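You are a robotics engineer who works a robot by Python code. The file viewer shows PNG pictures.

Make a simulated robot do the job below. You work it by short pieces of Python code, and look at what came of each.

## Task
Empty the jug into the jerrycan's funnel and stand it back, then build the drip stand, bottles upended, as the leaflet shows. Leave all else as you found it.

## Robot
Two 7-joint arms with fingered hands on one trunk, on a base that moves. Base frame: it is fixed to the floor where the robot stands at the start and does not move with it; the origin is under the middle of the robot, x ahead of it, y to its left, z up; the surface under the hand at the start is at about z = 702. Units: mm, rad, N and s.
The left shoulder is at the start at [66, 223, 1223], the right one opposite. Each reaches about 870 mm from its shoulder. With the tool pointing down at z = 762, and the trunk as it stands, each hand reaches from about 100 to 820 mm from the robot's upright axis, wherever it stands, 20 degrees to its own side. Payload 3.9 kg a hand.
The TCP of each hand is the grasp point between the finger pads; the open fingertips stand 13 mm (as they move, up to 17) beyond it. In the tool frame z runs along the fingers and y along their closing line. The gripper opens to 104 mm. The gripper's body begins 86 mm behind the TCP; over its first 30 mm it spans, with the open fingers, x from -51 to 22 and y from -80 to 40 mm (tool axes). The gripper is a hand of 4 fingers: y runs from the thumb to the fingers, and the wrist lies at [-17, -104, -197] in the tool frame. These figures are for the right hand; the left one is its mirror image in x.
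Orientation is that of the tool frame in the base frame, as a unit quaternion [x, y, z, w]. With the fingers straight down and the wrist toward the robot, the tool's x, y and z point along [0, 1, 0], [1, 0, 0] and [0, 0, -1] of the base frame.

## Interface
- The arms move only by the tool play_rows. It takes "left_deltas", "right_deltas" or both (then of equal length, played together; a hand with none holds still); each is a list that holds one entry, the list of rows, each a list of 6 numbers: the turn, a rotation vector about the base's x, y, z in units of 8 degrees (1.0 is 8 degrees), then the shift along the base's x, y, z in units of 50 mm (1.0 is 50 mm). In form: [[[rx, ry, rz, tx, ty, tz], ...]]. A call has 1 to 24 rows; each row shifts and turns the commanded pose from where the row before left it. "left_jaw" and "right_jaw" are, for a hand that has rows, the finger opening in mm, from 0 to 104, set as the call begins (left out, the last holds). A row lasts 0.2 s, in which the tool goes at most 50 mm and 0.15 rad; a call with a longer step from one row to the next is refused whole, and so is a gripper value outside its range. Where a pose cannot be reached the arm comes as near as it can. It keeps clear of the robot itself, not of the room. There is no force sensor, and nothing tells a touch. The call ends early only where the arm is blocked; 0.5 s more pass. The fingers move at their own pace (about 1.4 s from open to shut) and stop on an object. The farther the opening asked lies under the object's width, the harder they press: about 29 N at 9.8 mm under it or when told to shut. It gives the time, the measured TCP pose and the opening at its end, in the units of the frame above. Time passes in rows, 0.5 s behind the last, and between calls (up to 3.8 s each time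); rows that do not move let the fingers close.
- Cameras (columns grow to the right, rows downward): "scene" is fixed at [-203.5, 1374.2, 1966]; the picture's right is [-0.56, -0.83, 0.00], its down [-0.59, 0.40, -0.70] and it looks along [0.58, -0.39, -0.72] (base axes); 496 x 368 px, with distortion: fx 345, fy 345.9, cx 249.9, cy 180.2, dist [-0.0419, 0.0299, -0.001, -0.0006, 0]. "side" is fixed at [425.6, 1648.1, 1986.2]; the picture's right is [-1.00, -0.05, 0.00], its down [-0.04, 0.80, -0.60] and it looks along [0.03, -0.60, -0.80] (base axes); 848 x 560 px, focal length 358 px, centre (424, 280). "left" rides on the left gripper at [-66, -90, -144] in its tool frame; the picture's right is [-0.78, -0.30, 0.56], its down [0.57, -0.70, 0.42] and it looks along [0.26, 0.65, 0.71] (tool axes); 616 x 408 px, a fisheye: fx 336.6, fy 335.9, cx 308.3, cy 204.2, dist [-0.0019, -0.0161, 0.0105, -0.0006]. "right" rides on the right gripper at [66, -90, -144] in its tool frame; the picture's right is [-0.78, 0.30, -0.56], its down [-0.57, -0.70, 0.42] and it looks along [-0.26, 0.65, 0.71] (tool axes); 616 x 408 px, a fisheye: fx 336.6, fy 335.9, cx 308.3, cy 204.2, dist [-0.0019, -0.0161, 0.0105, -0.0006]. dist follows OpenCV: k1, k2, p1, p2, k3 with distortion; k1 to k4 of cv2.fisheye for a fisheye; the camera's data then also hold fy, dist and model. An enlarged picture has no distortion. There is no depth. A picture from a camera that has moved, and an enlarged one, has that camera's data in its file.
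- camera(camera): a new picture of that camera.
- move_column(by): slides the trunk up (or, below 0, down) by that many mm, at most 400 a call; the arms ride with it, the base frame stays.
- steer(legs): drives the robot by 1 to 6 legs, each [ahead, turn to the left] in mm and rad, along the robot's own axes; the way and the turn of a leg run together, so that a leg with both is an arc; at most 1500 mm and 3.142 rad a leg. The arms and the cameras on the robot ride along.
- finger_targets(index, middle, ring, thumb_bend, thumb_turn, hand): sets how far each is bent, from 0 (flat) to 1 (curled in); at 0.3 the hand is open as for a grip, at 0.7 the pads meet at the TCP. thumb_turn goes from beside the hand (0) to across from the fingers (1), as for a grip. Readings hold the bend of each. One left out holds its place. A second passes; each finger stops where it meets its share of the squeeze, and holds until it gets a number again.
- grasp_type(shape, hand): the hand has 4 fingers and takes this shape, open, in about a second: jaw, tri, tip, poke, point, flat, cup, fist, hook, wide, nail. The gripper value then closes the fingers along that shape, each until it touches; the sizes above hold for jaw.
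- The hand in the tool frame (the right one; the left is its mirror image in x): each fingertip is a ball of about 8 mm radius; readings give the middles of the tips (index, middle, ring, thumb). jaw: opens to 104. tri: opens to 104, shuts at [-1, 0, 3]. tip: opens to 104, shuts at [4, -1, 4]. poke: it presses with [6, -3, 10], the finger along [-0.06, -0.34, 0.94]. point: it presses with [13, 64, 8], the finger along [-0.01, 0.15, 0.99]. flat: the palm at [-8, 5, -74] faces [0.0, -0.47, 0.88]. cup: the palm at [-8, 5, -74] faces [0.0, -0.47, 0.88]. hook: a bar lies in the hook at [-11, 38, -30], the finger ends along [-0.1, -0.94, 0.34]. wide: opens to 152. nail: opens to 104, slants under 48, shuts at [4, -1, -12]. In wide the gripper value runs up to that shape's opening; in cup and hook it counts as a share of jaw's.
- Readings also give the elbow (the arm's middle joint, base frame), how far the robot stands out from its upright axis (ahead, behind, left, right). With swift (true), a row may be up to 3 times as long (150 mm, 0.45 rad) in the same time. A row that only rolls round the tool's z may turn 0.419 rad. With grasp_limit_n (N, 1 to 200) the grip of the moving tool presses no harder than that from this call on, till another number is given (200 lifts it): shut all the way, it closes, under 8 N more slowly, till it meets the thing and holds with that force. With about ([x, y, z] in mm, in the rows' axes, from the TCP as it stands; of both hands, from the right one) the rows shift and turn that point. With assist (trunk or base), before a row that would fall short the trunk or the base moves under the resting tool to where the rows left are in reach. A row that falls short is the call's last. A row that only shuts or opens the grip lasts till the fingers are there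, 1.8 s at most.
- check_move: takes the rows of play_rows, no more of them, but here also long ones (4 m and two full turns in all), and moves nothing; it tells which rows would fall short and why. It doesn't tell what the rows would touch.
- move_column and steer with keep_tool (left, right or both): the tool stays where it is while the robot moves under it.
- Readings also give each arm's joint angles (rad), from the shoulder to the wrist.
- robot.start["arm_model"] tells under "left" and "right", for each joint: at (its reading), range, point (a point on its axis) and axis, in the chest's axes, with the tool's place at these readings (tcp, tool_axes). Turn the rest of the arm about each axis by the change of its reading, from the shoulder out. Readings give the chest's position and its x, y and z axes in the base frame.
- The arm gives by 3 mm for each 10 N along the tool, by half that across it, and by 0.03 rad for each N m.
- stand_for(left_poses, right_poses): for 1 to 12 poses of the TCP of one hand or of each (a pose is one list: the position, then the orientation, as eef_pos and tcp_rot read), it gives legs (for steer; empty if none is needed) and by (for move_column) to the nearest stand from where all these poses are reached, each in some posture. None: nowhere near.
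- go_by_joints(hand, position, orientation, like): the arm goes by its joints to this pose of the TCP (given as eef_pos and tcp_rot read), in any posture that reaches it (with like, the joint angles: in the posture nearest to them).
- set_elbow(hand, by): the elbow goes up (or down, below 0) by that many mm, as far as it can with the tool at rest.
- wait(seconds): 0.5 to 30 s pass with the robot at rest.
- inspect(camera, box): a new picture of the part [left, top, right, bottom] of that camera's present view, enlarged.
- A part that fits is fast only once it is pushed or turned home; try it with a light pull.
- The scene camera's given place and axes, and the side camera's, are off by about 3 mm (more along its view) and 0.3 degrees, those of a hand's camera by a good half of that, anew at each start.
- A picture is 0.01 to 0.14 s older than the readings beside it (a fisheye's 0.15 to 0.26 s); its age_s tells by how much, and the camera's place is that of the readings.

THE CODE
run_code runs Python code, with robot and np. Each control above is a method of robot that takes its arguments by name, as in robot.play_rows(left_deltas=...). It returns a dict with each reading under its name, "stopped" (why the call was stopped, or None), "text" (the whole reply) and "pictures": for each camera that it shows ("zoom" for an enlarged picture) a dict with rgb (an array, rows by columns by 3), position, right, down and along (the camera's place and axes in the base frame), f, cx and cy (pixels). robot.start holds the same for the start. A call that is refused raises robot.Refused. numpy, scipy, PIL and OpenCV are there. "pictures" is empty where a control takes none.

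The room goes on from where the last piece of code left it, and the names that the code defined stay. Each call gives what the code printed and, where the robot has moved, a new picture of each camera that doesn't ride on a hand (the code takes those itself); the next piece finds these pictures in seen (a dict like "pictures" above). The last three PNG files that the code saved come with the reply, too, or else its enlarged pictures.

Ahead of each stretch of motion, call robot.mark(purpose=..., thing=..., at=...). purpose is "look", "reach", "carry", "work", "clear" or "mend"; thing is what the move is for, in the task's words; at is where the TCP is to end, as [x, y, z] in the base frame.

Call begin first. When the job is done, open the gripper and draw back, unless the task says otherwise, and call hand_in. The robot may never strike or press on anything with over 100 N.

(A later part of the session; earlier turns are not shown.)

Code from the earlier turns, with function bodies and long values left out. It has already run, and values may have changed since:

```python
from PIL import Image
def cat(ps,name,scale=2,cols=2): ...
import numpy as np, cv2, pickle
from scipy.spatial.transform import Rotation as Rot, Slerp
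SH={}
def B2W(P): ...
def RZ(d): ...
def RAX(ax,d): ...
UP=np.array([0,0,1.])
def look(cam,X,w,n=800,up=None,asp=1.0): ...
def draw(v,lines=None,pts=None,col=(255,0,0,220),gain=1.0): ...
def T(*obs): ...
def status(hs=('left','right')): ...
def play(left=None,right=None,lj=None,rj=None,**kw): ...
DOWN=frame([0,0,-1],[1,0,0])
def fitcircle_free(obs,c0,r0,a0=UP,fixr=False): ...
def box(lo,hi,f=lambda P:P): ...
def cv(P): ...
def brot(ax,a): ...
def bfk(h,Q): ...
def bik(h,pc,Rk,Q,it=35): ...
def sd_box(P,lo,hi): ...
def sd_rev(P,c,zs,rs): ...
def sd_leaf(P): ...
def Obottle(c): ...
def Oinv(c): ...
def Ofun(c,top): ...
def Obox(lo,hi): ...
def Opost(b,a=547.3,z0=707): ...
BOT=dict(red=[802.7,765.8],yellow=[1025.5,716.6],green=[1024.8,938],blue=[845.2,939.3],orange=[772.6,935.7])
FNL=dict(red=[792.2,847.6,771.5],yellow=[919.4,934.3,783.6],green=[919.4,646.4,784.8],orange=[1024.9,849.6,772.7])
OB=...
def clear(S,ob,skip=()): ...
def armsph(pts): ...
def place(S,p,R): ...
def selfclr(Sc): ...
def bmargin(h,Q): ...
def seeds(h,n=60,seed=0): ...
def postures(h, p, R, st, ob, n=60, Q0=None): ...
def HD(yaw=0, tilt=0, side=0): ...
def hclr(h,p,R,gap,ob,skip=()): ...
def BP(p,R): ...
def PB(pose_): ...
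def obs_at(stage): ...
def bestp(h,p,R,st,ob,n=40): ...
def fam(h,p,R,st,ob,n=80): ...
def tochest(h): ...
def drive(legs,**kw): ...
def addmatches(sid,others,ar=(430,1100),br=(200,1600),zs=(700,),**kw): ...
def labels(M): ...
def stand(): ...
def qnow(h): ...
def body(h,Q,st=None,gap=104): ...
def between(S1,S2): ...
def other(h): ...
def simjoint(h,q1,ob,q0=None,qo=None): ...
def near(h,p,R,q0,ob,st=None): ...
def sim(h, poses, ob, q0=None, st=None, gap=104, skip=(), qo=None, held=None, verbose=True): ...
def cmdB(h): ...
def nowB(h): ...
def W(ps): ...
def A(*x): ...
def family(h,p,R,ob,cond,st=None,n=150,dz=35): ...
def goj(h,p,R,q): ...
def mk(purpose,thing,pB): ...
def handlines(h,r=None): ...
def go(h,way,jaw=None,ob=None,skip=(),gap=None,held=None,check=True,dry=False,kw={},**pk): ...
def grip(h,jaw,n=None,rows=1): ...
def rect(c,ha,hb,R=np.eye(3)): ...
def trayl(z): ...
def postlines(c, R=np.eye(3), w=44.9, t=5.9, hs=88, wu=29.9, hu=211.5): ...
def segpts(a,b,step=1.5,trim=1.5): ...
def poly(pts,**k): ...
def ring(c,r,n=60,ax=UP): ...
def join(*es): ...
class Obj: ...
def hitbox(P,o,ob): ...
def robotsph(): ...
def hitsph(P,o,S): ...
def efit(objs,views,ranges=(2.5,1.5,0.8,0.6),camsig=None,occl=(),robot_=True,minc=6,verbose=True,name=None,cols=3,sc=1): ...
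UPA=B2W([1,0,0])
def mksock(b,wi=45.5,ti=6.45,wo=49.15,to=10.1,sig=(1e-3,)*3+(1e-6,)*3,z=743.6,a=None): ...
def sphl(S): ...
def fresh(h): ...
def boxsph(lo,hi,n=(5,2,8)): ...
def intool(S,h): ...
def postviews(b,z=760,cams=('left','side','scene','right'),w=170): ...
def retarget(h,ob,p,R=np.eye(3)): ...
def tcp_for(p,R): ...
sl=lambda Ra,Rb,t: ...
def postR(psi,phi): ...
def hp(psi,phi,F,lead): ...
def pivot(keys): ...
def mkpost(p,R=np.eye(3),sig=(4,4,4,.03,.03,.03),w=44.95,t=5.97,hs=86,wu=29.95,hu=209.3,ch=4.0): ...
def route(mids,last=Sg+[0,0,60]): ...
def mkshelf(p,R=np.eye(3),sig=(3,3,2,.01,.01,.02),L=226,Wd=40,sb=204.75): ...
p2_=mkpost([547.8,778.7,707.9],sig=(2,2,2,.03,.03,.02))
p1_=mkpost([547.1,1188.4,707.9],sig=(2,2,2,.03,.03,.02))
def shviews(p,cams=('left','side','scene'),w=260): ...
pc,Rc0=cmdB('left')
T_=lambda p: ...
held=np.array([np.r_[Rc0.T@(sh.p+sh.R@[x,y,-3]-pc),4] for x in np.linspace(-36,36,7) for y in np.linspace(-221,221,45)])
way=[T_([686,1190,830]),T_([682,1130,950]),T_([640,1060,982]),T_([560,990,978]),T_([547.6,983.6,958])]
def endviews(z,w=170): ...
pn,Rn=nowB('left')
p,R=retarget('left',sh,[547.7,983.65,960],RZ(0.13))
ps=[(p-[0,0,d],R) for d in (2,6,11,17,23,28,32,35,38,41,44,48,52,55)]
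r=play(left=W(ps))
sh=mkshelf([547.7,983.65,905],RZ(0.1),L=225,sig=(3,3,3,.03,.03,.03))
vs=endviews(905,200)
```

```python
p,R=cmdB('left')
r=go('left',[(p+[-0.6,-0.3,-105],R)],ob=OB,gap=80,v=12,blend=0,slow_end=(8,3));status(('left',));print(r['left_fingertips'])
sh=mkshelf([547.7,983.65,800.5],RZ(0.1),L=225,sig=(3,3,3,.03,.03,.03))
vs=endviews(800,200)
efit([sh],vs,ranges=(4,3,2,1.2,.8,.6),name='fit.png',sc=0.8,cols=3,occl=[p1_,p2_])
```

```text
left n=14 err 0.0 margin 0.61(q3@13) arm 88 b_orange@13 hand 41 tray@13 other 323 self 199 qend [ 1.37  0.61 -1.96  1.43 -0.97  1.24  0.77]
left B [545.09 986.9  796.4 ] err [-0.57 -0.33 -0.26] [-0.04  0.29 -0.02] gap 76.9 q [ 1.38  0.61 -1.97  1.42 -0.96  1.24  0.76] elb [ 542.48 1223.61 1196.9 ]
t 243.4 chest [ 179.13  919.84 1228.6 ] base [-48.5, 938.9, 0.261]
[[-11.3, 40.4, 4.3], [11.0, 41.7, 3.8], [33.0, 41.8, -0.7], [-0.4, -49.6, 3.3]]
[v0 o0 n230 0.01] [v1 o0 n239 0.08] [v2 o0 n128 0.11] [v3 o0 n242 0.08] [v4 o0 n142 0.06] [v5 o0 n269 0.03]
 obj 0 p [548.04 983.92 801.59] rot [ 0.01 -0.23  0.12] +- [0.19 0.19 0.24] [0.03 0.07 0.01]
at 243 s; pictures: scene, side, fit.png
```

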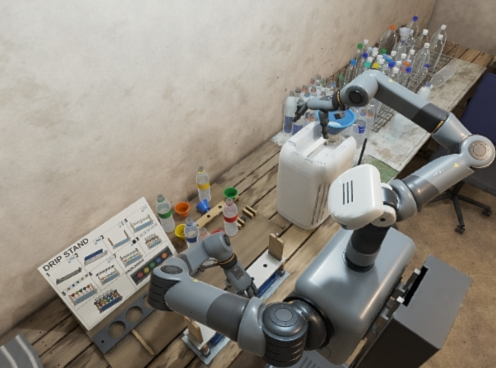

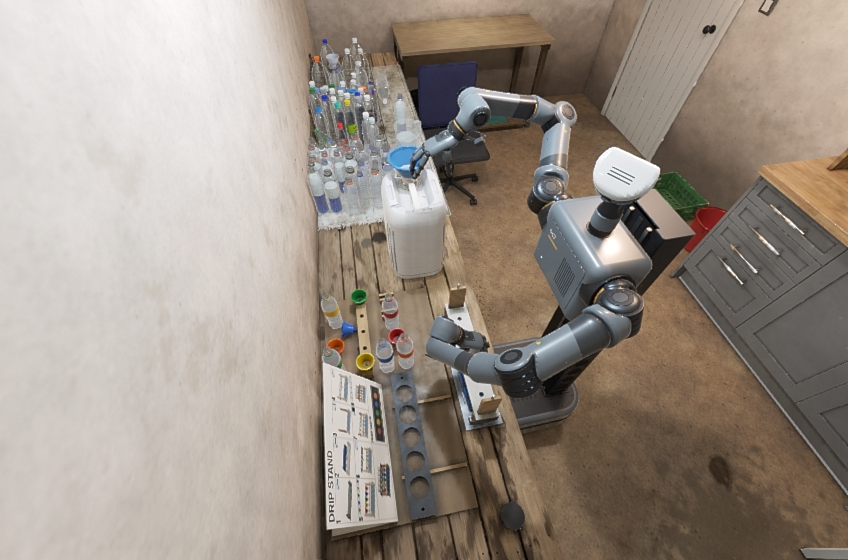

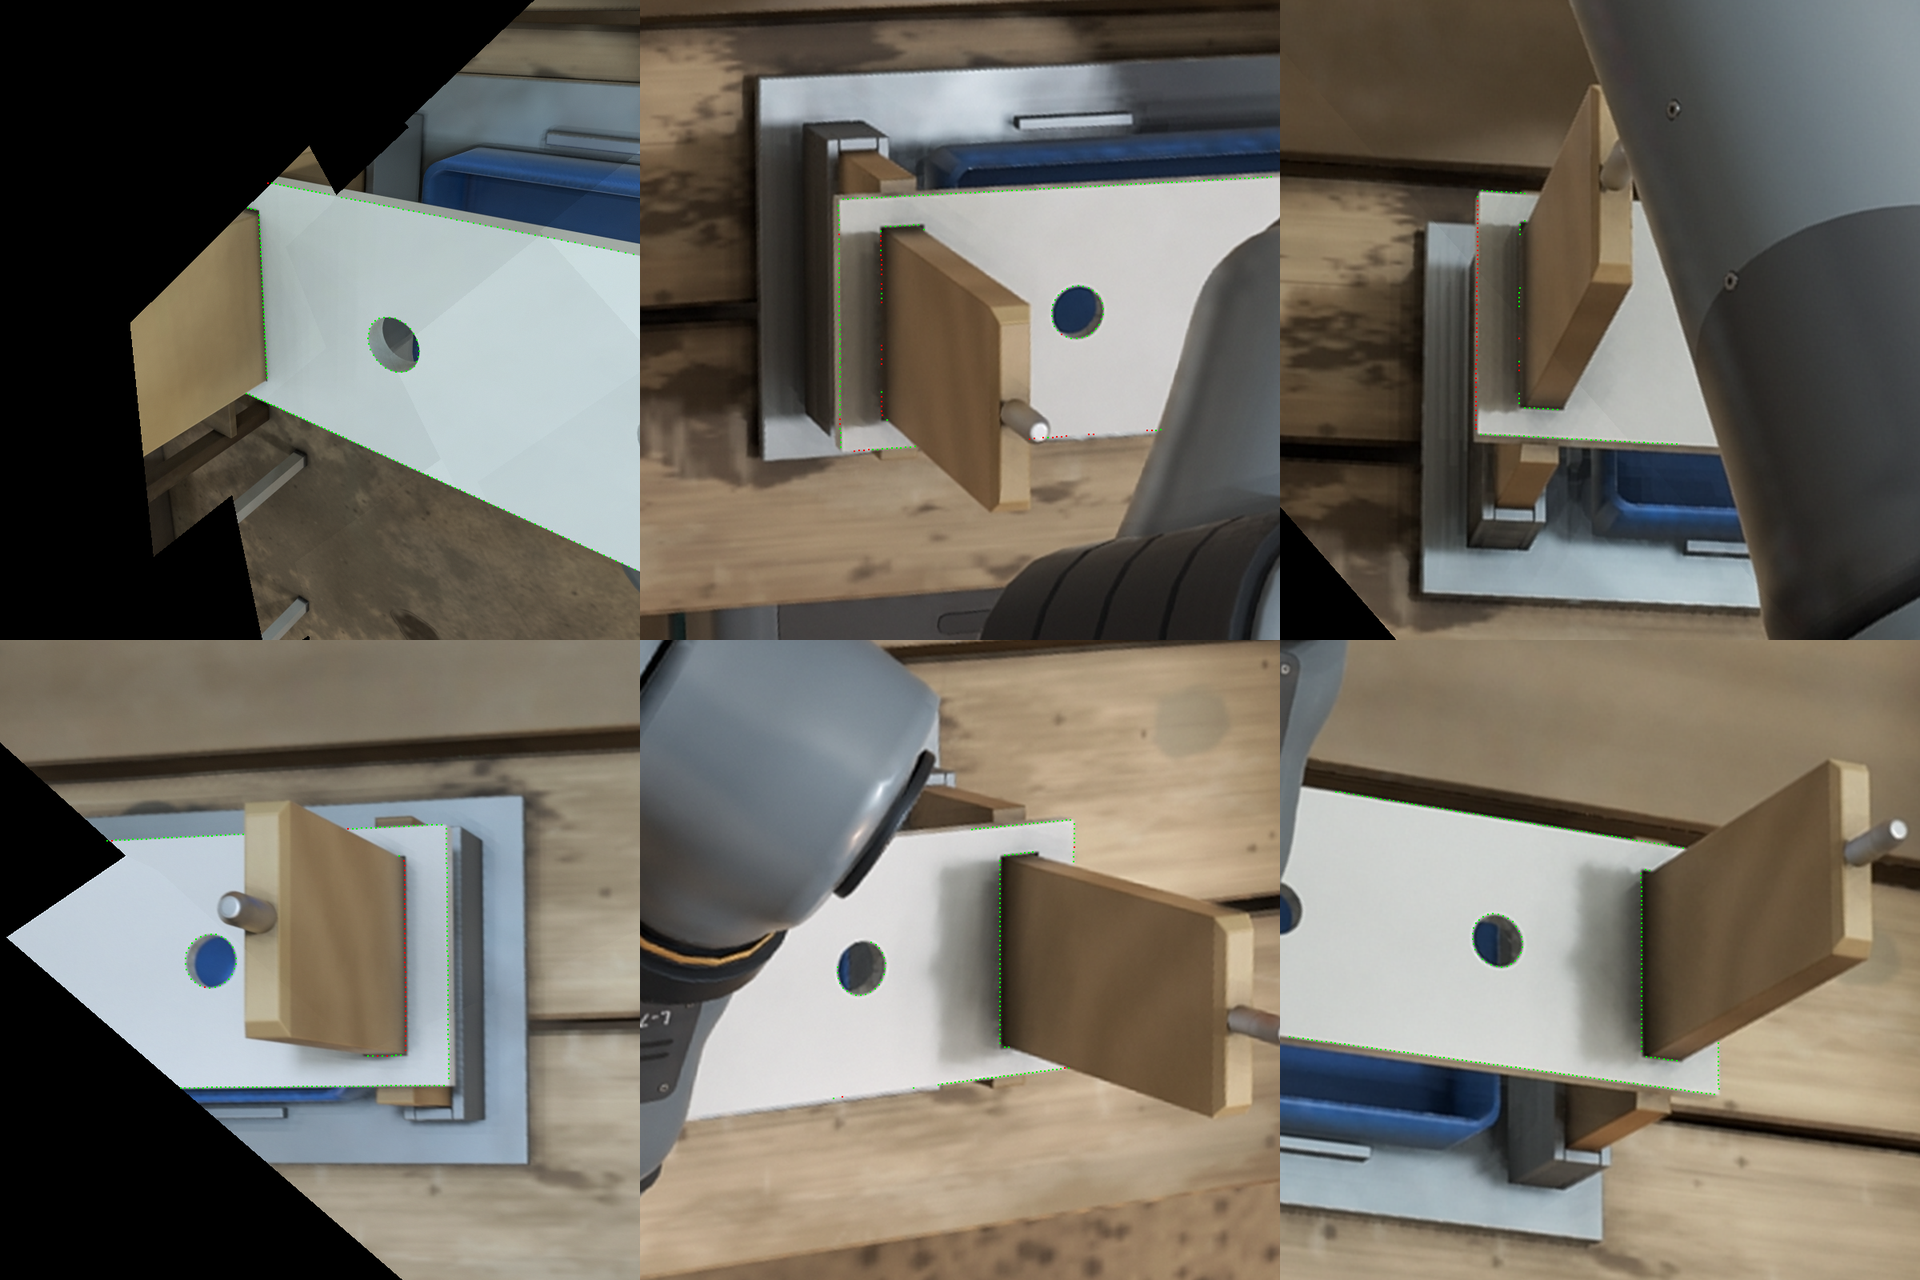

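```python
print(FNL,BOT)
vs=[look('scene',B2W([450,950,150]),1300,900,up=UP),look('side',B2W([450,950,150]),1300,900,up=UP)]
bl=[B2W(rect([a0,920,z],230,200)) for a0 in (179,330) for z in (0,200)]
cat([draw(v,bl) for v in vs],'u.png',1,2)
Image.fromarray(robot.camera(camera='left')['pictures']['left']['rgb']).resize((1232,816)).save('l.png')
```

```text
{'red': [792.2, 847.6, 771.5], 'yellow': [919.4, 934.3, 783.6], 'green': [919.4, 646.4, 784.8], 'orange': [1024.9, 849.6, 772.7]} {'red': [802.7, 765.8], 'yellow': [1025.5, 716.6], 'green': [1024.8, 938], 'blue': [845.2, 939.3], 'orange': [772.6, 935.7]}
at 243 s; pictures: u.png, l.png
```

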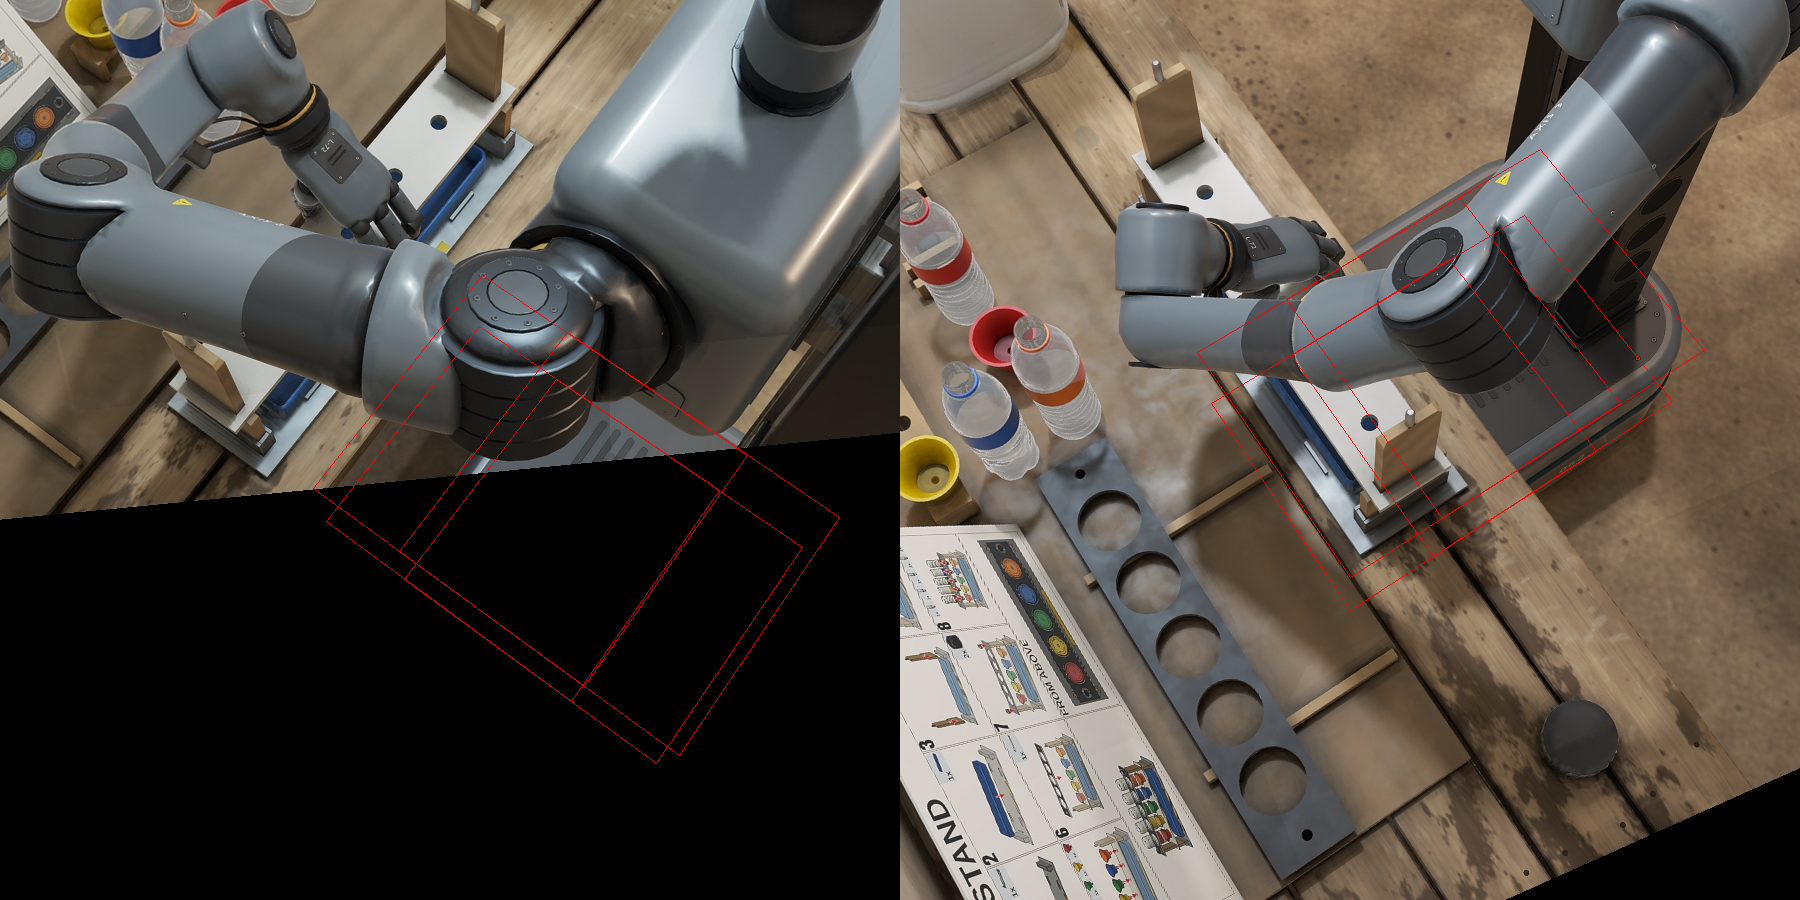

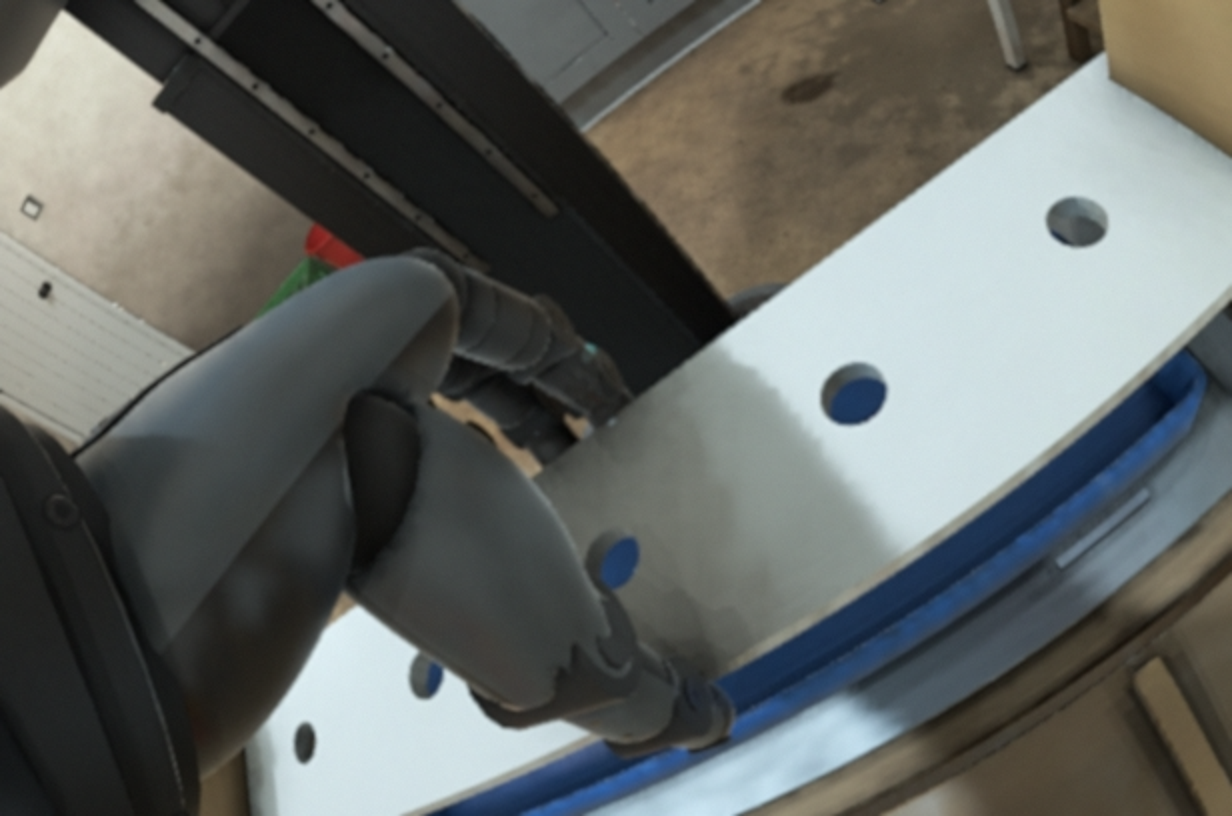

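```python
print({k:v['cam'] for k,v in SH.items() if k[0] in 'SD'})
vs=[look('S0',B2W([480,850,100]),1300,900,up=UP),look('D0',B2W([450,850,100]),1500,900,up=UP)]
bl=[B2W(rect([a0,920,z],230,200)) for a0 in (330,) for z in (0,200)]
cat([draw(v,bl) for v in vs],'u.png',1,2)
```

```text
{'S0': 'scene', 'D0': 'side'}
at 243 s; pictures: u.png
```

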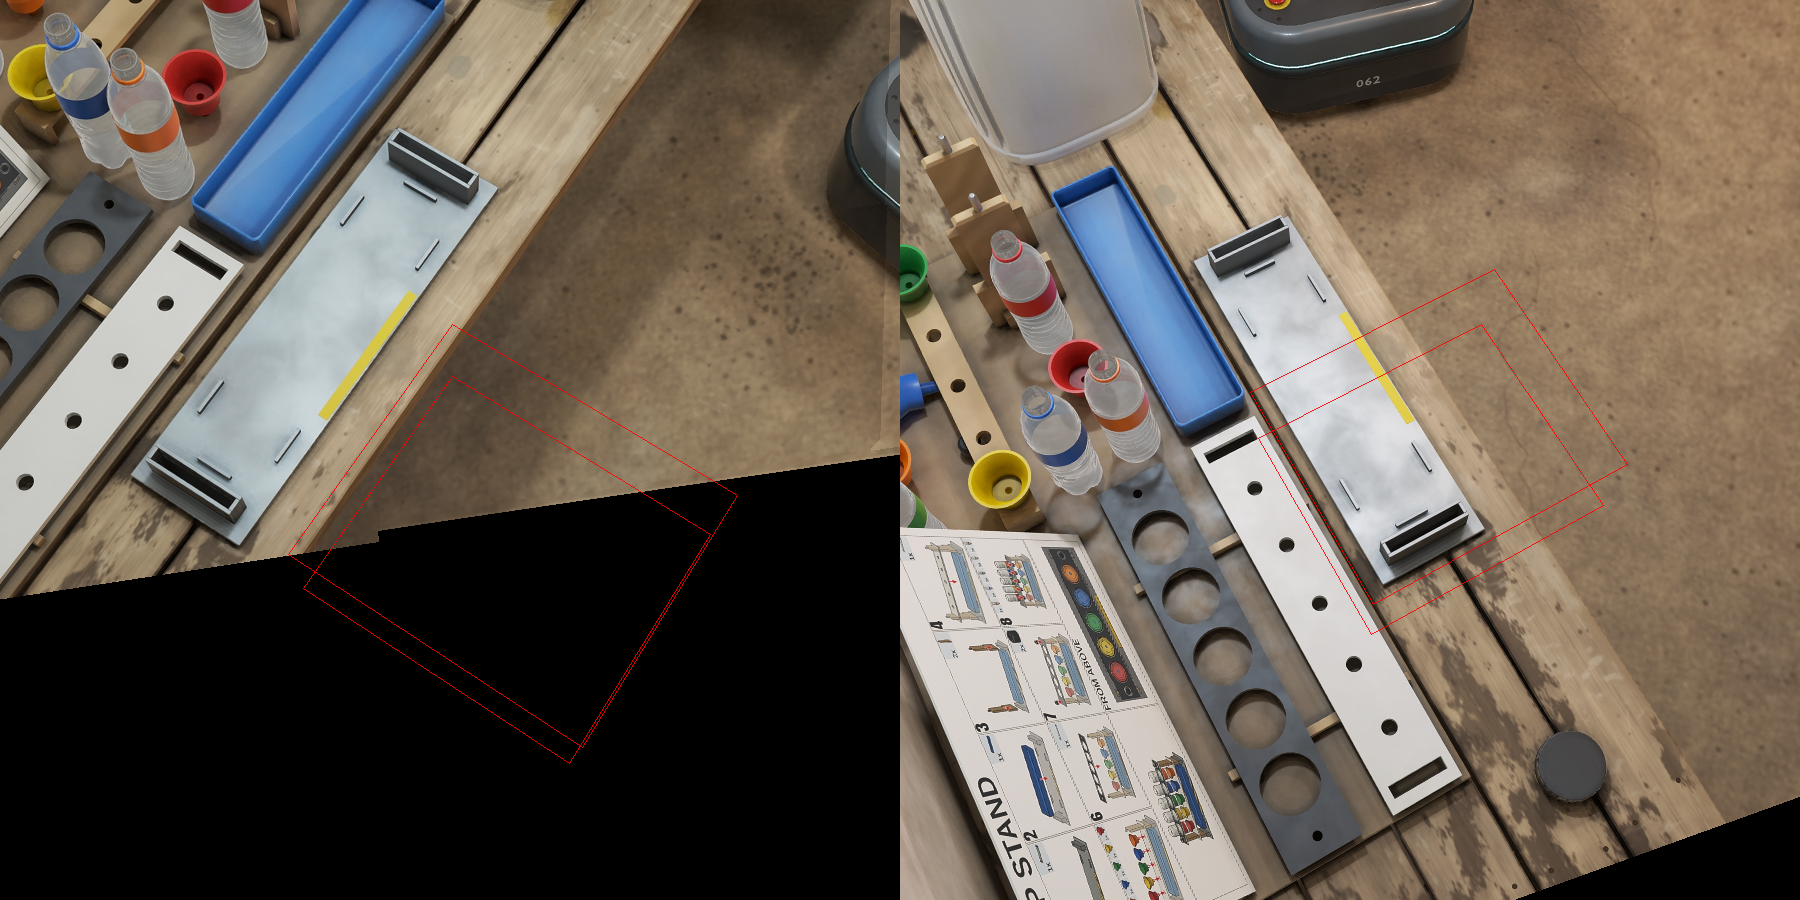

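```python
SA,SB,ZS=548.0,983.9,801.3
HOLE={c:SB+74*k for c,k in zip(('red','yellow','green','blue','orange'),(2,1,0,-1,-2))}
OB['shelf']=Obox([SA-40,SB-225,ZS-6],[SA+40,SB+225,ZS])
def HR(yaw,rho=0,pi=0): return RZ(yaw)@DOWN@RAX([0,1,0],rho)@RAX([1,0,0],pi)
def obf(placed=(),gone=(),base=None):
    o=dict(base or OB)
    for c in tuple(placed)+tuple(gone): o.pop('f_'+c,None)
    for c in placed: o['s_'+c]=Ofun([SA,HOLE[c]],ZS+40)
    return o
allc=list(HOLE)
for c in ('red','yellow','green','orange'):
  for h in ('left','right'):
    print('==',c,h)
    for rho in (-30,-20,-10,0,10,20,30):
        o=obf(gone=(c,'blue')+(('yellow',) if c=='orange' else ()));p=np.array(FNL[c])-[0,0,3]
        pk=[(yaw,min(hclr(h,p+[0,0,d],HR(yaw,rho),76,o)[0] for d in (0,40,80,120))) for yaw in range(-165,181,15)]
        o2=obf(placed=[x for x in allc if x!=c],gone=(c,));p2=np.array([SA,HOLE[c],ZS+37])
        pc_=[(yaw,min(hclr(h,p2+[0,0,d],HR(yaw,rho),74,o2)[0] for d in (0,30,60))) for yaw in range(-165,181,15)]
        print(rho,'pick',[x for x in pk if x[1]>=6],'| place',[x for x in pc_ if x[1]>=5])
```

```text
== red left
-30 pick [] | place [(150, 10), (165, 15), (180, 12)]
-20 pick [] | place [(-165, 5), (150, 9), (165, 20), (180, 18)]
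-10 pick [] | place [(-165, 5), (150, 9), (165, 20), (180, 20)]
0 pick [(0, 10)] | place [(150, 5), (165, 17), (180, 19)]
10 pick [(-15, 9), (0, 12), (15, 10), (165, 14), (180, 6)] | place [(-165, 5), (-30, 11), (-15, 17), (0, 14), (165, 6), (180, 11)]
20 pick [] | place [(-30, 9), (-15, 22), (0, 15)]
30 pick [] | place [(-30, 7), (-15, 20), (0, 17)]
== red right
-30 pick [] | place [(-165, 20), (-150, 7), (180, 17)]
-20 pick [] | place [(-165, 22), (-150, 9), (180, 15)]
-10 pick [(-165, 12), (-150, 7), (-15, 6), (0, 17), (15, 17), (165, 6), (180, 12)] | place [(-165, 17), (-150, 11), (-15, 5), (0, 11), (15, 6), (180, 13)]
0 pick [(180, 7)] | place [(0, 19), (15, 18), (30, 6)]
10 pick [] | place [(-15, 5), (0, 20), (15, 21), (30, 9)]
20 pick [] | place [(-15, 5), (0, 18), (15, 20), (30, 10)]
30 pick [] | place [(0, 12), (15, 15), (30, 10)]
== yellow left
-30 pick [] | place [(0, 12), (150, 12), (165, 15), (180, 12)]
-20 pick [] | place [(-165, 5), (-15, 20), (0, 18), (15, 5), (150, 11), (165, 20), (180, 18)]
-10 pick [(-60, 6)] | place [(-165, 5), (-30, 12), (-15, 24), (0, 20), (15, 5), (150, 12), (165, 24), (180, 20)]
0 pick [(-90, 15), (-75, 16), (-60, 14)] | place [(-30, 12), (-15, 24), (0, 19), (150, 12), (165, 24), (180, 19)]
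10 pick [(-105, 6), (-90, 6)] | place [(-165, 5), (-30, 11), (-15, 24), (0, 19), (15, 5), (150, 11), (165, 24), (180, 19)]
20 pick [] | place [(-165, 8), (-30, 9), (-15, 22), (0, 21), (15, 8), (150, 9), (165, 22), (180, 21)]
30 pick [] | place [(-165, 13), (-150, 7), (-30, 7), (-15, 20), (0, 21), (15, 13), (30, 7), (150, 7), (165, 20), (180, 21)]
== yellow right
-30 pick [] | place [(-165, 20), (-150, 7), (-30, 7), (-15, 13), (0, 21), (15, 20), (30, 7), (150, 7), (165, 13), (180, 21)]
-20 pick [(-45, 10)] | place [(-165, 22), (-150, 9), (-15, 8), (0, 21), (15, 22), (30, 9), (165, 8), (180, 21)]
-10 pick [(-60, 12)] | place [(-165, 24), (-150, 11), (-15, 5), (0, 19), (15, 24), (30, 11), (165, 5), (180, 19)]
0 pick [] | place [(-165, 24), (-150, 12), (0, 19), (15, 24), (30, 12), (180, 19)]
10 pick [] | place [(-165, 24), (-150, 12), (-15, 5), (0, 20), (15, 24), (30, 12), (165, 5), (180, 20)]
20 pick [] | place [(-165, 20), (-15, 5), (0, 18), (15, 20), (30, 11), (165, 5), (180, 18)]
30 pick [] | place [(0, 12), (15, 15), (30, 12), (180, 12)]
== green left
-30 pick [(-30, 8), (30, 13), (45, 12), (60, 12), (105, 20), (120, 22), (135, 26), (150, 29), (165, 30), (180, 23)] | place [(-30, 12), (-15, 15), (0, 12), (150, 12), (165, 15), (180, 12)]
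-20 pick [(-60, 14), (-45, 17), (-30, 14), (15, 10), (30, 18), (45, 18), (60, 13), (90, 19), (105, 22), (120, 24), (135, 27), (150, 31), (165, 32), (180, 23)] | place [(-165, 5), (-30, 11), (-15, 20), (0, 18), (15, 5), (150, 11), (165, 20), (180, 18)]
-10 pick [(-150, 11), (-75, 25), (-60, 26), (-45, 29), (-30, 13), (-15, 10), (0, 12), (15, 18), (30, 24), (45, 24), (60, 20), (75, 24), (90, 24), (105, 24), (120, 26), (135, 29), (150, 31), (165, 23)] | place [(-165, 5), (-30, 12), (-15, 24), (0, 20), (15, 5), (150, 12), (165, 24), (180, 20)]
0 pick [(-165, 7), (-105, 13), (-90, 17), (-75, 17), (-60, 28), (-45, 23), (-30, 22), (-15, 25), (0, 16), (15, 18), (30, 25), (45, 23), (60, 26), (75, 26), (90, 26), (105, 26), (120, 27), (135, 27), (150, 23)] | place [(-30, 12), (-15, 24), (0, 19), (150, 12), (165, 24), (180, 19)]
10 pick [(-120, 21), (-105, 11), (-75, 16), (-60, 21), (-45, 23), (-30, 27), (-15, 30), (0, 22), (15, 19), (30, 25), (45, 22), (60, 23), (75, 25), (90, 25), (105, 25), (120, 24), (135, 20), (150, 6)] | place [(-165, 5), (-30, 11), (-15, 24), (0, 19), (15, 5), (150, 11), (165, 24), (180, 19)]
20 pick [(-135, 22), (-120, 24), (-75, 9), (-60, 14), (-45, 24), (-30, 26), (-15, 12), (0, 23), (15, 22), (30, 25), (45, 22), (60, 20), (75, 23), (90, 23), (105, 15)] | place [(-165, 8), (-30, 9), (-15, 22), (0, 21), (15, 8), (150, 9), (165, 22), (180, 21)]
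30 pick [(-150, 17), (-135, 27), (-120, 7), (-60, 16), (-45, 22), (-30, 11), (15, 24), (30, 24), (45, 22), (60, 17), (75, 21), (90, 17)] | place [(-165, 13), (-150, 7), (-30, 7), (-15, 20), (0, 21), (15, 13), (30, 7), (150, 7), (165, 20), (180, 21)]
== green right
-30 pick [(-75, 6), (-60, 23), (-45, 26), (-30, 14), (30, 11), (45, 22), (60, 13), (105, 21), (120, 23), (135, 27), (150, 30), (165, 31), (180, 23)] | place [(-165, 20), (-150, 7), (-30, 7), (-15, 13), (0, 21), (15, 20), (30, 7), (150, 7), (165, 13), (180, 21)]
-20 pick [(-165, 13), (-150, 11), (-75, 16), (-60, 25), (-45, 28), (-30, 13), (-15, 10), (30, 25), (45, 22), (60, 20), (75, 23), (90, 13), (105, 23), (120, 25), (135, 28), (150, 31), (165, 33), (180, 23)] | place [(-165, 22), (-150, 9), (-15, 8), (0, 21), (15, 22), (30, 9), (165, 8), (180, 21)]
-10 pick [(-165, 11), (-75, 24), (-60, 27), (-45, 23), (-30, 22), (-15, 13), (15, 13), (30, 25), (45, 22), (60, 19), (75, 25), (90, 25), (105, 25), (120, 27), (135, 28), (150, 30), (165, 31), (180, 23)] | place [(-165, 24), (-150, 11), (-15, 5), (0, 19), (15, 24), (30, 11), (165, 5), (180, 19)]
0 pick [(-135, 6), (-90, 9), (-75, 28), (-60, 21), (-45, 23), (-30, 28), (-15, 16), (0, 18), (15, 24), (30, 24), (45, 22), (60, 16), (75, 20), (90, 26), (105, 26), (120, 26), (135, 26), (150, 28), (165, 22)] | place [(-165, 24), (-150, 12), (0, 19), (15, 24), (30, 12), (180, 19)]
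10 pick [(-135, 9), (-105, 13), (-90, 19), (-75, 10), (-60, 14), (-45, 25), (-30, 27), (-15, 29), (0, 23), (15, 22), (30, 24), (45, 23), (60, 13), (75, 14), (90, 24), (105, 24), (120, 24), (135, 17), (150, 11)] | place [(-165, 24), (-150, 12), (-15, 5), (0, 20), (15, 24), (30, 12), (165, 5), (180, 20)]
20 pick [(-150, 15), (-135, 11), (-120, 20), (-105, 7), (-60, 16), (-45, 23), (-30, 23), (-15, 10), (15, 24), (30, 25), (45, 23), (60, 12), (75, 9), (90, 18), (105, 16)] | place [(-165, 20), (-150, 11), (-15, 5), (0, 18), (15, 20), (30, 11), (165, 5), (180, 18)]
30 pick [(-165, 8), (-150, 11), (-135, 23), (-120, 10), (-60, 21), (-45, 20), (-30, 9), (15, 30), (30, 27), (45, 23), (60, 11), (75, 6), (90, 12)] | place [(-165, 15), (-150, 12), (0, 12), (15, 15), (30, 12), (180, 12)]
== orange left
-30 pick [] | place [(-30, 11), (-15, 15), (0, 12)]
-20 pick [] | place [(-30, 10), (-15, 20), (0, 18), (15, 5)]
-10 pick [] | place [(-30, 10), (-15, 22), (0, 20), (15, 5)]
0 pick [] | place [(-30, 7), (-15, 18), (0, 19)]
10 pick [] | place [(-15, 7), (0, 12), (15, 5), (150, 11), (165, 18), (180, 14)]
20 pick [(-60, 14), (-45, 7)] | place [(150, 9), (165, 22), (180, 15)]
30 pick [(-60, 8), (-45, 11)] | place [(150, 7), (165, 20), (180, 17)]
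== orange right
-30 pick [] | place [(0, 18), (15, 20), (30, 7)]
-20 pick [] | place [(0, 16), (15, 22), (30, 9)]
-10 pick [] | place [(-165, 7), (0, 15), (15, 18), (30, 11), (165, 5), (180, 12)]
0 pick [] | place [(-165, 18), (-150, 6), (180, 19)]
10 pick [(-30, 6)] | place [(-165, 21), (-150, 10), (165, 5), (180, 20)]
20 pick [(-45, 16), (-30, 10)] | place [(-165, 20), (-150, 10), (165, 5), (180, 18)]
30 pick [(-45, 13), (-30, 14)] | place [(-165, 15), (-150, 11), (180, 12)]
at 243 s; pictures: none, as the robot has not moved
```

```python
vs=[look(c,B2W([965,779,735]),120,640,up=UP) for c in ('side','scene','right')]+[look(c,B2W([792,847.6,742]),110,640,up=UP) for c in ('side','scene','right')]
cat(vs,'f.png',1,3)
vs2=[look(c,B2W([935,853,720]),110,640,up=UP) for c in ('side','scene','right')]+[look(c,B2W([919,646,750]),120,640,up=UP) for c in ('side','scene','right')]
cat(vs2,'c.png',1,3)
print([k for k in SH if k.startswith('left')][-25:])
```

```text
['left75', 'left78', 'left81', 'left84', 'left87', 'left91', 'left94', 'left99', 'left101', 'left105', 'left109', 'left113', 'left116', 'left119', 'left123', 'left127', 'left131', 'left135', 'left139', 'left146', 'left147', 'left150', 'left153', 'left157', 'left161']
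at 243 s; pictures: f.png, c.png
```

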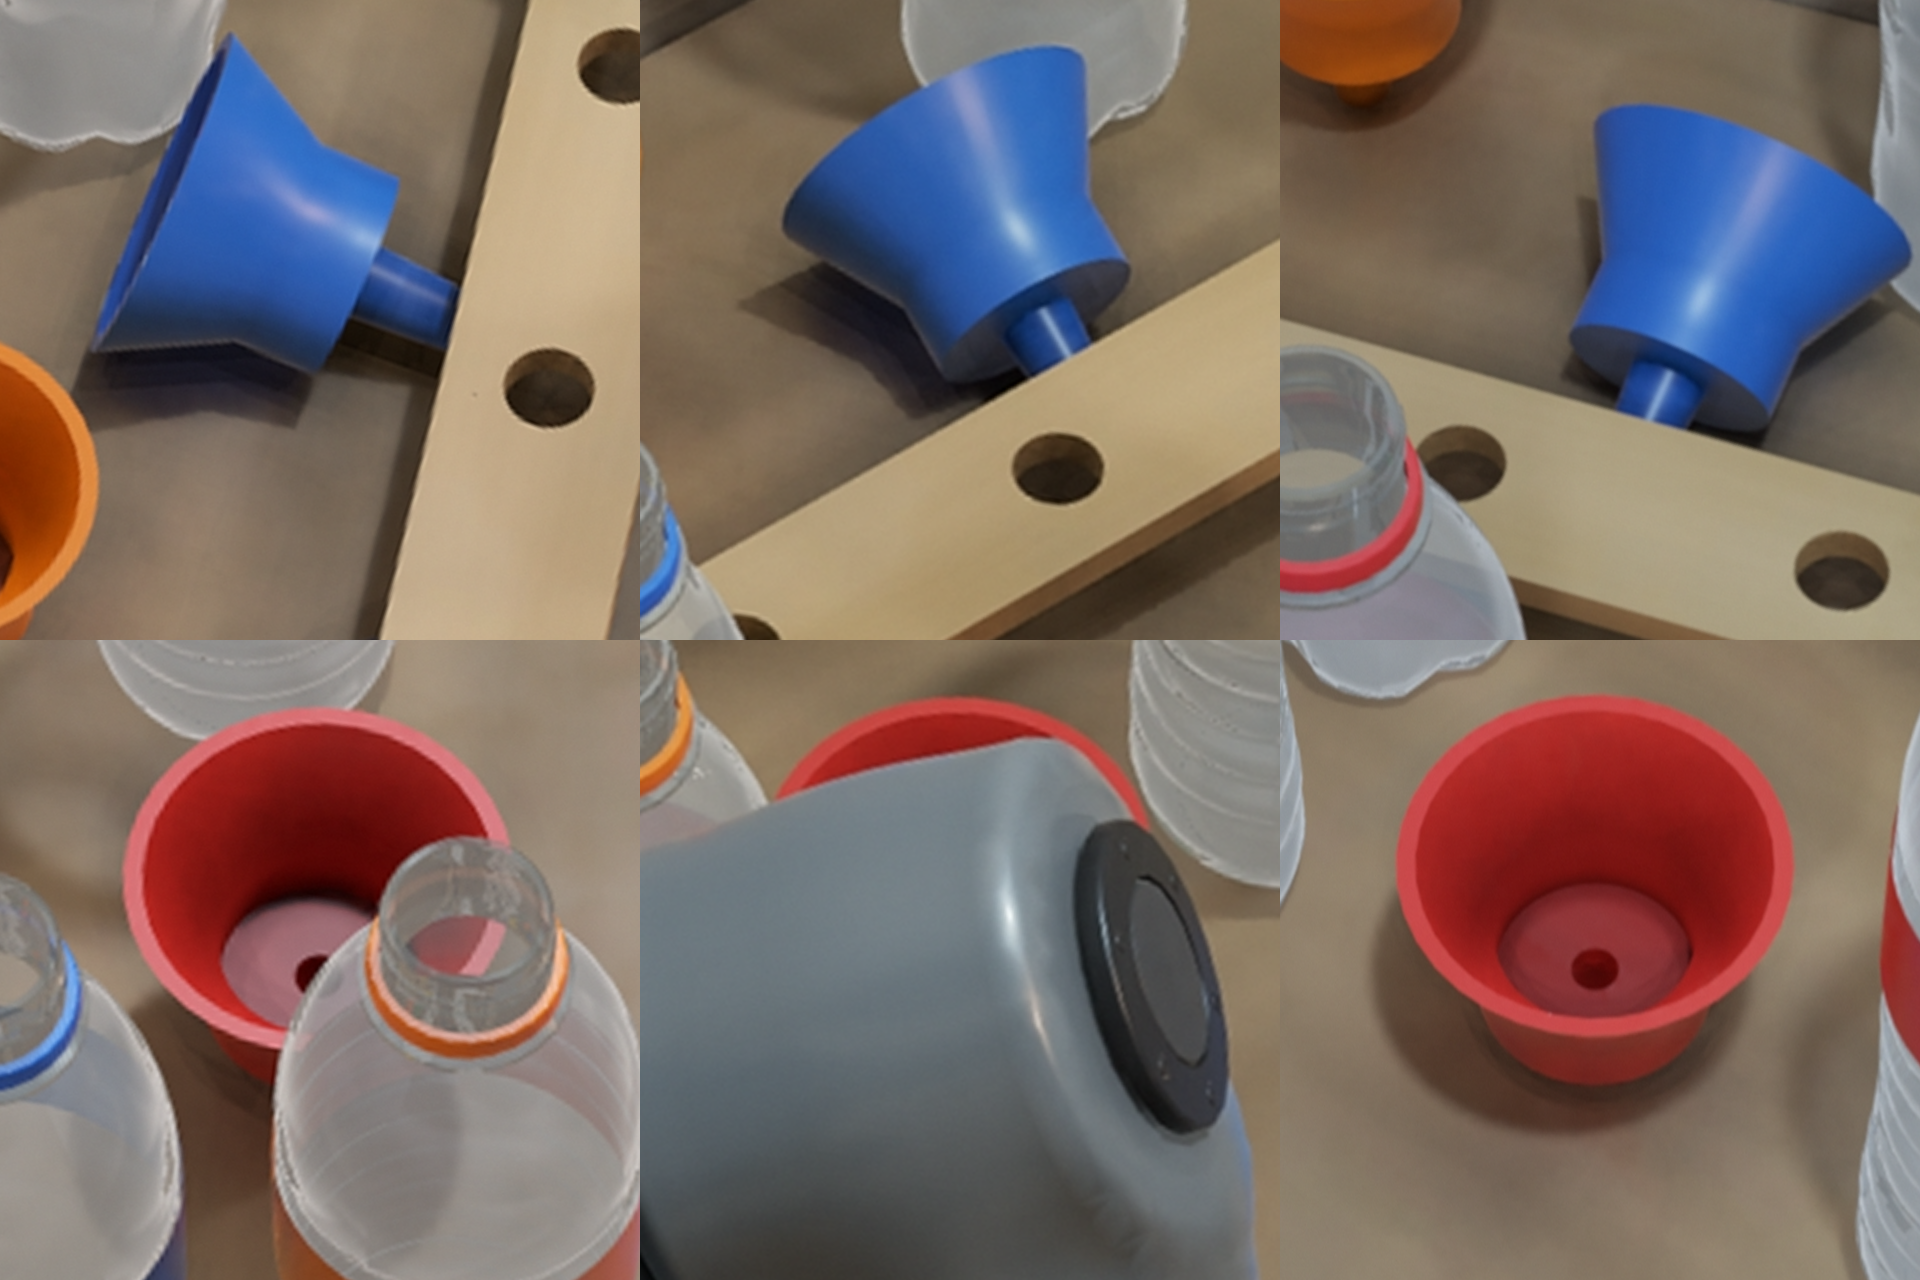

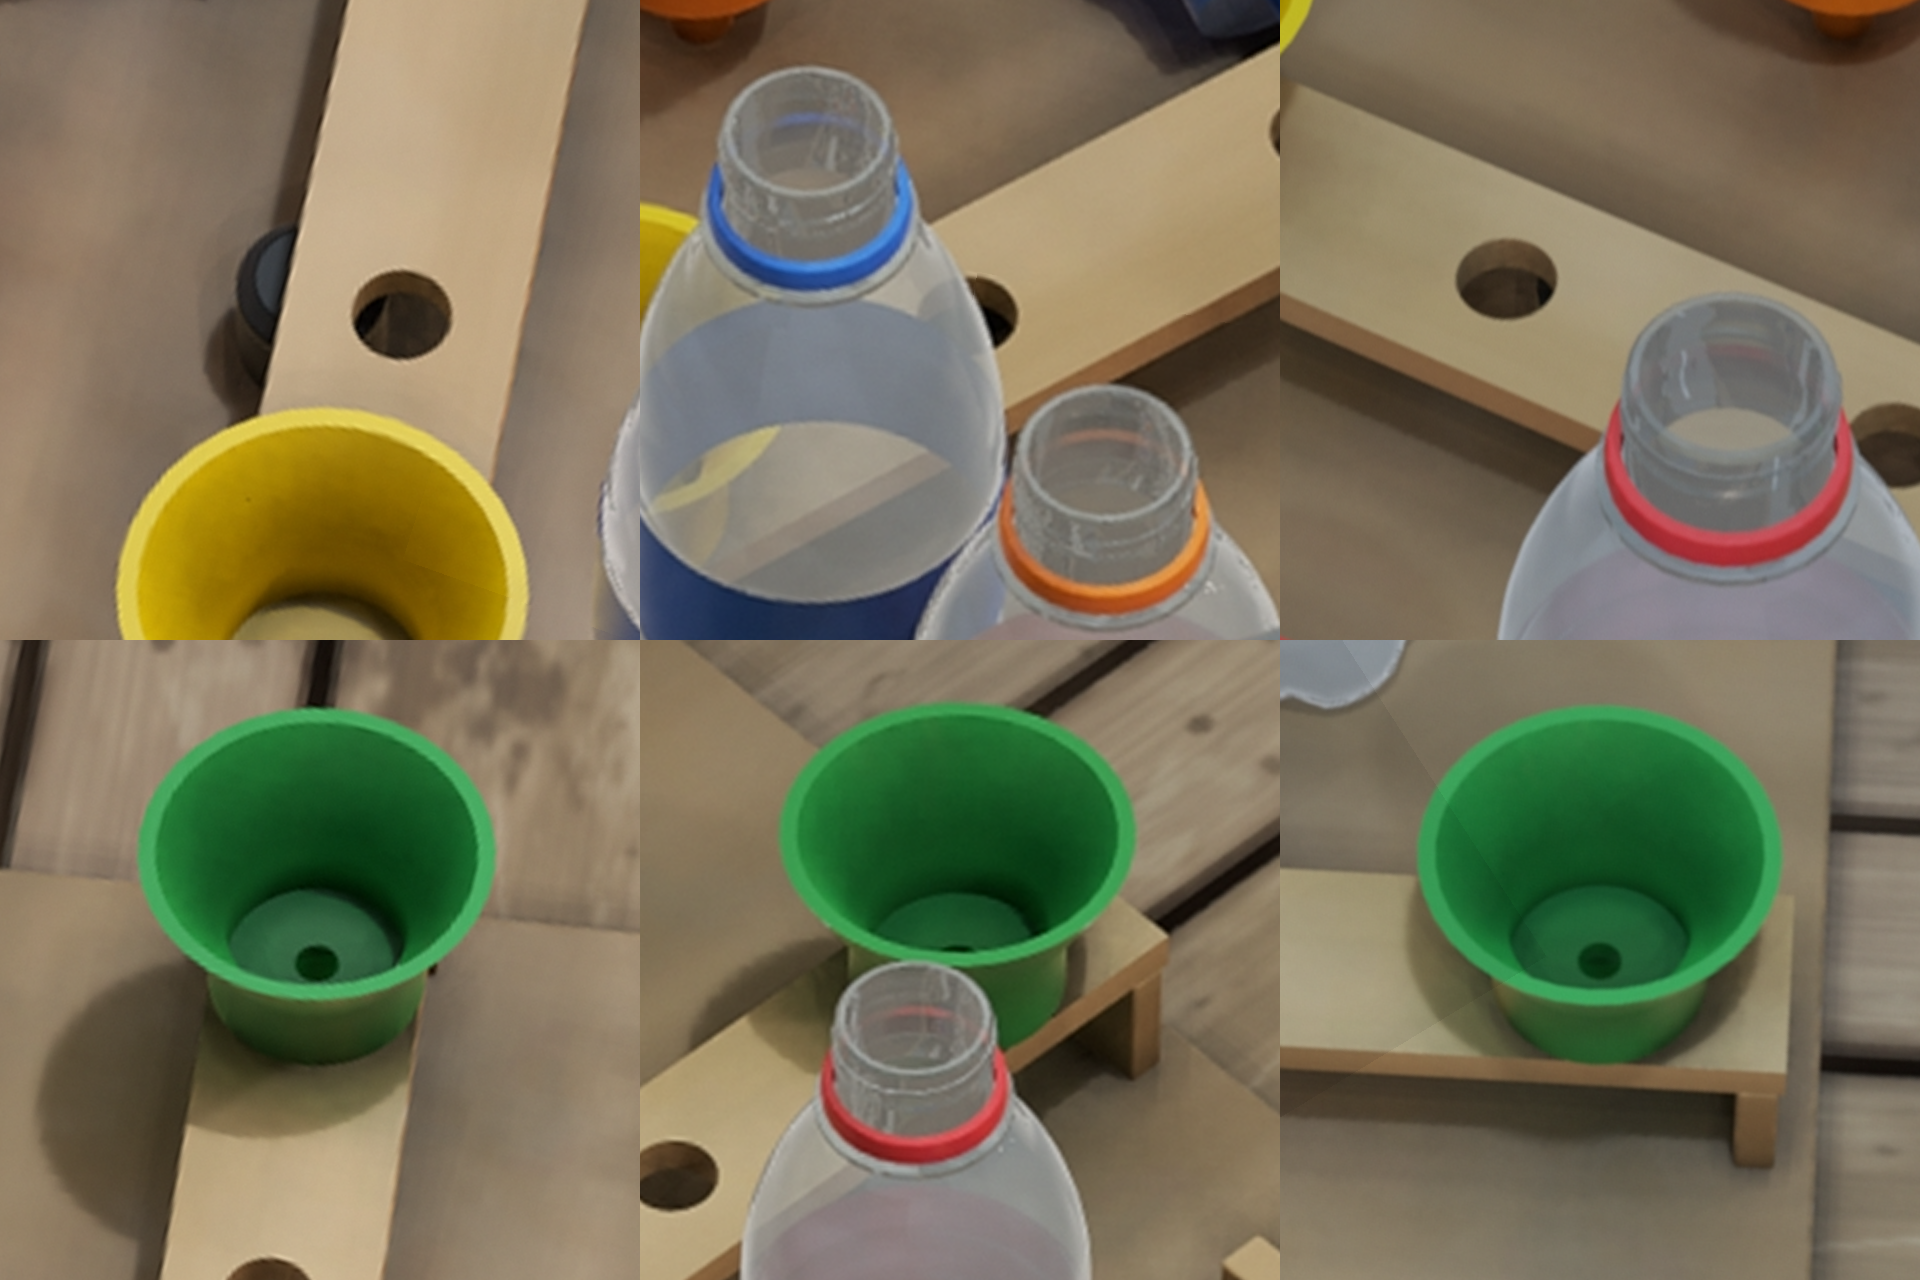

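```python
def mkfun(p,R=np.eye(3),sig=(3,3,3,.08,.08,1e-6),H=40,hc=16,rc=20.5,rr=33):
    k=(rr-rc)/(H-hc)
    sil=np.array([(z,rc,0) for z in np.arange(1,hc-1,.8)]+[(z,rc+k*(z-hc),k) for z in np.arange(hc+2,H-.9,.8)]+[(z,7+z*.06,.06) for z in np.arange(-22,-2,1.)])
    o=Obj(join(ring([0,0,H],rr,120),ring([0,0,H],rr-3,100),ring([0,0,0],rc,80)),[],p,R,sig,sil);e0=o.edges
    def edges(oc,p=None,R=None):
        E,D=e0(oc);c=o.R.T@(oc-o.p);u=c-E;u/=np.linalg.norm(u,axis=1,keepdims=True);vis=np.ones(len(E),bool)
        for t in np.arange(1.5,80,1.5):
            Q=E+u*t;rho=np.hypot(Q[:,0],Q[:,1]);ro=np.interp(Q[:,2],[-24,-.01,0,hc,H],[5.5,7,rc,rc,rr])
            vis&=~((Q[:,2]>-24)&(Q[:,2]<H-.3)&(rho<ro-.4)&((Q[:,2]<3)|(rho>ro-3)))
        return E[vis],D[vis]
    o.edges=edges;return o
def axR(d):
    d=np.array(d,float)/np.linalg.norm(d);x=np.cross([0,0,1.],d);n=np.linalg.norm(x)
    return np.eye(3) if n<1e-9 else Rot.from_rotvec(x/n*np.arctan2(n,d[2])).as_matrix()
c0=T((vs[0],362,275),(vs[1],1038-640,320),(vs[2],1672-1280,377));print(c0)
rackO=Obj(segpts([0,0,0],[1,0,0]),[([899,612,738],[940,972,744])],(0,0,0))
fb=mkfun(np.array(c0[0] if isinstance(c0,tuple) else c0),axR([.94,-.16,.3]),sig=(3,3,3,.1,.1,.1))
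efit([fb],vs[:3],ranges=(4,3,2,1.2,.8,.6),name='f.png',occl=[rackO]);print(fb.R[:,2],fb.p+fb.R[:,2]*40,fb.p-fb.R[:,2]*24)
FU={}
for c in ('red','yellow','green','orange'):
    FU[c]=mkfun(np.array(FNL[c])-[0,0,40]);v_=[look(k,B2W(np.array(FNL[c])-[0,0,20]),110,560,up=UP) for k in ('side','scene','right')]
    print(c);efit([FU[c]],v_,ranges=(2,1.2,.8,.6),name='c.png' if c=='orange' else None);print('rim',FU[c].p+FU[c].R[:,2]*40)
```

```text
(array([960.56, 763.72, 728.56]), np.float64(0.7058045172583363))
[v0 o0 n362 0.10] [v1 o0 n241 0.08] [v2 o0 n239 0.07]
 obj 0 p [961.28 764.19 728.02] rot [ 8.06 72.9   1.04] +- [0.32 0.4  0.64] [0.9  0.14 0.29]
[ 0.95 -0.1   0.29] [999.41 760.39 739.49] [938.4  766.48 721.14]
red
[v0 o0 n201 0.11] [v2 o0 n255 0.08]
 obj 0 p [792.17 847.5  731.42] rot [0.01 0.09 0.  ] +- [0.3  0.51 0.7 ] [0.11 0.11 0.  ]
rim [792.23 847.49 771.42]
yellow
[v0 o0 n239 0.09] [v1 o0 n253 0.10] [v2 o0 n259 0.10]
 obj 0 p [919.65 933.28 742.98] rot [0.   0.04 0.  ] +- [0.27 0.31 0.51] [0.07 0.07 0.  ]
rim [919.68 933.28 782.98]
green
[v0 o0 n308 0.13] [v1 o0 n313 0.12] [v2 o0 n299 0.10]
 obj 0 p [920.28 644.72 742.58] rot [0.23 0.11 0.  ] +- [0.28 0.39 0.47] [0.07 0.07 0.  ]
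rim [920.36 644.56 782.58]
orange
[v0 o0 n199 0.12] [v1 o0 n328 0.08] [v2 o0 n324 0.10]
 obj 0 p [1024.5   849.34  732.85] rot [-0.01  0.14 -0.  ] +- [0.29 0.33 0.49] [0.07 0.06 0.  ]
rim [1024.6   849.34  772.85]
at 243 s; pictures: f.png, c.png
```

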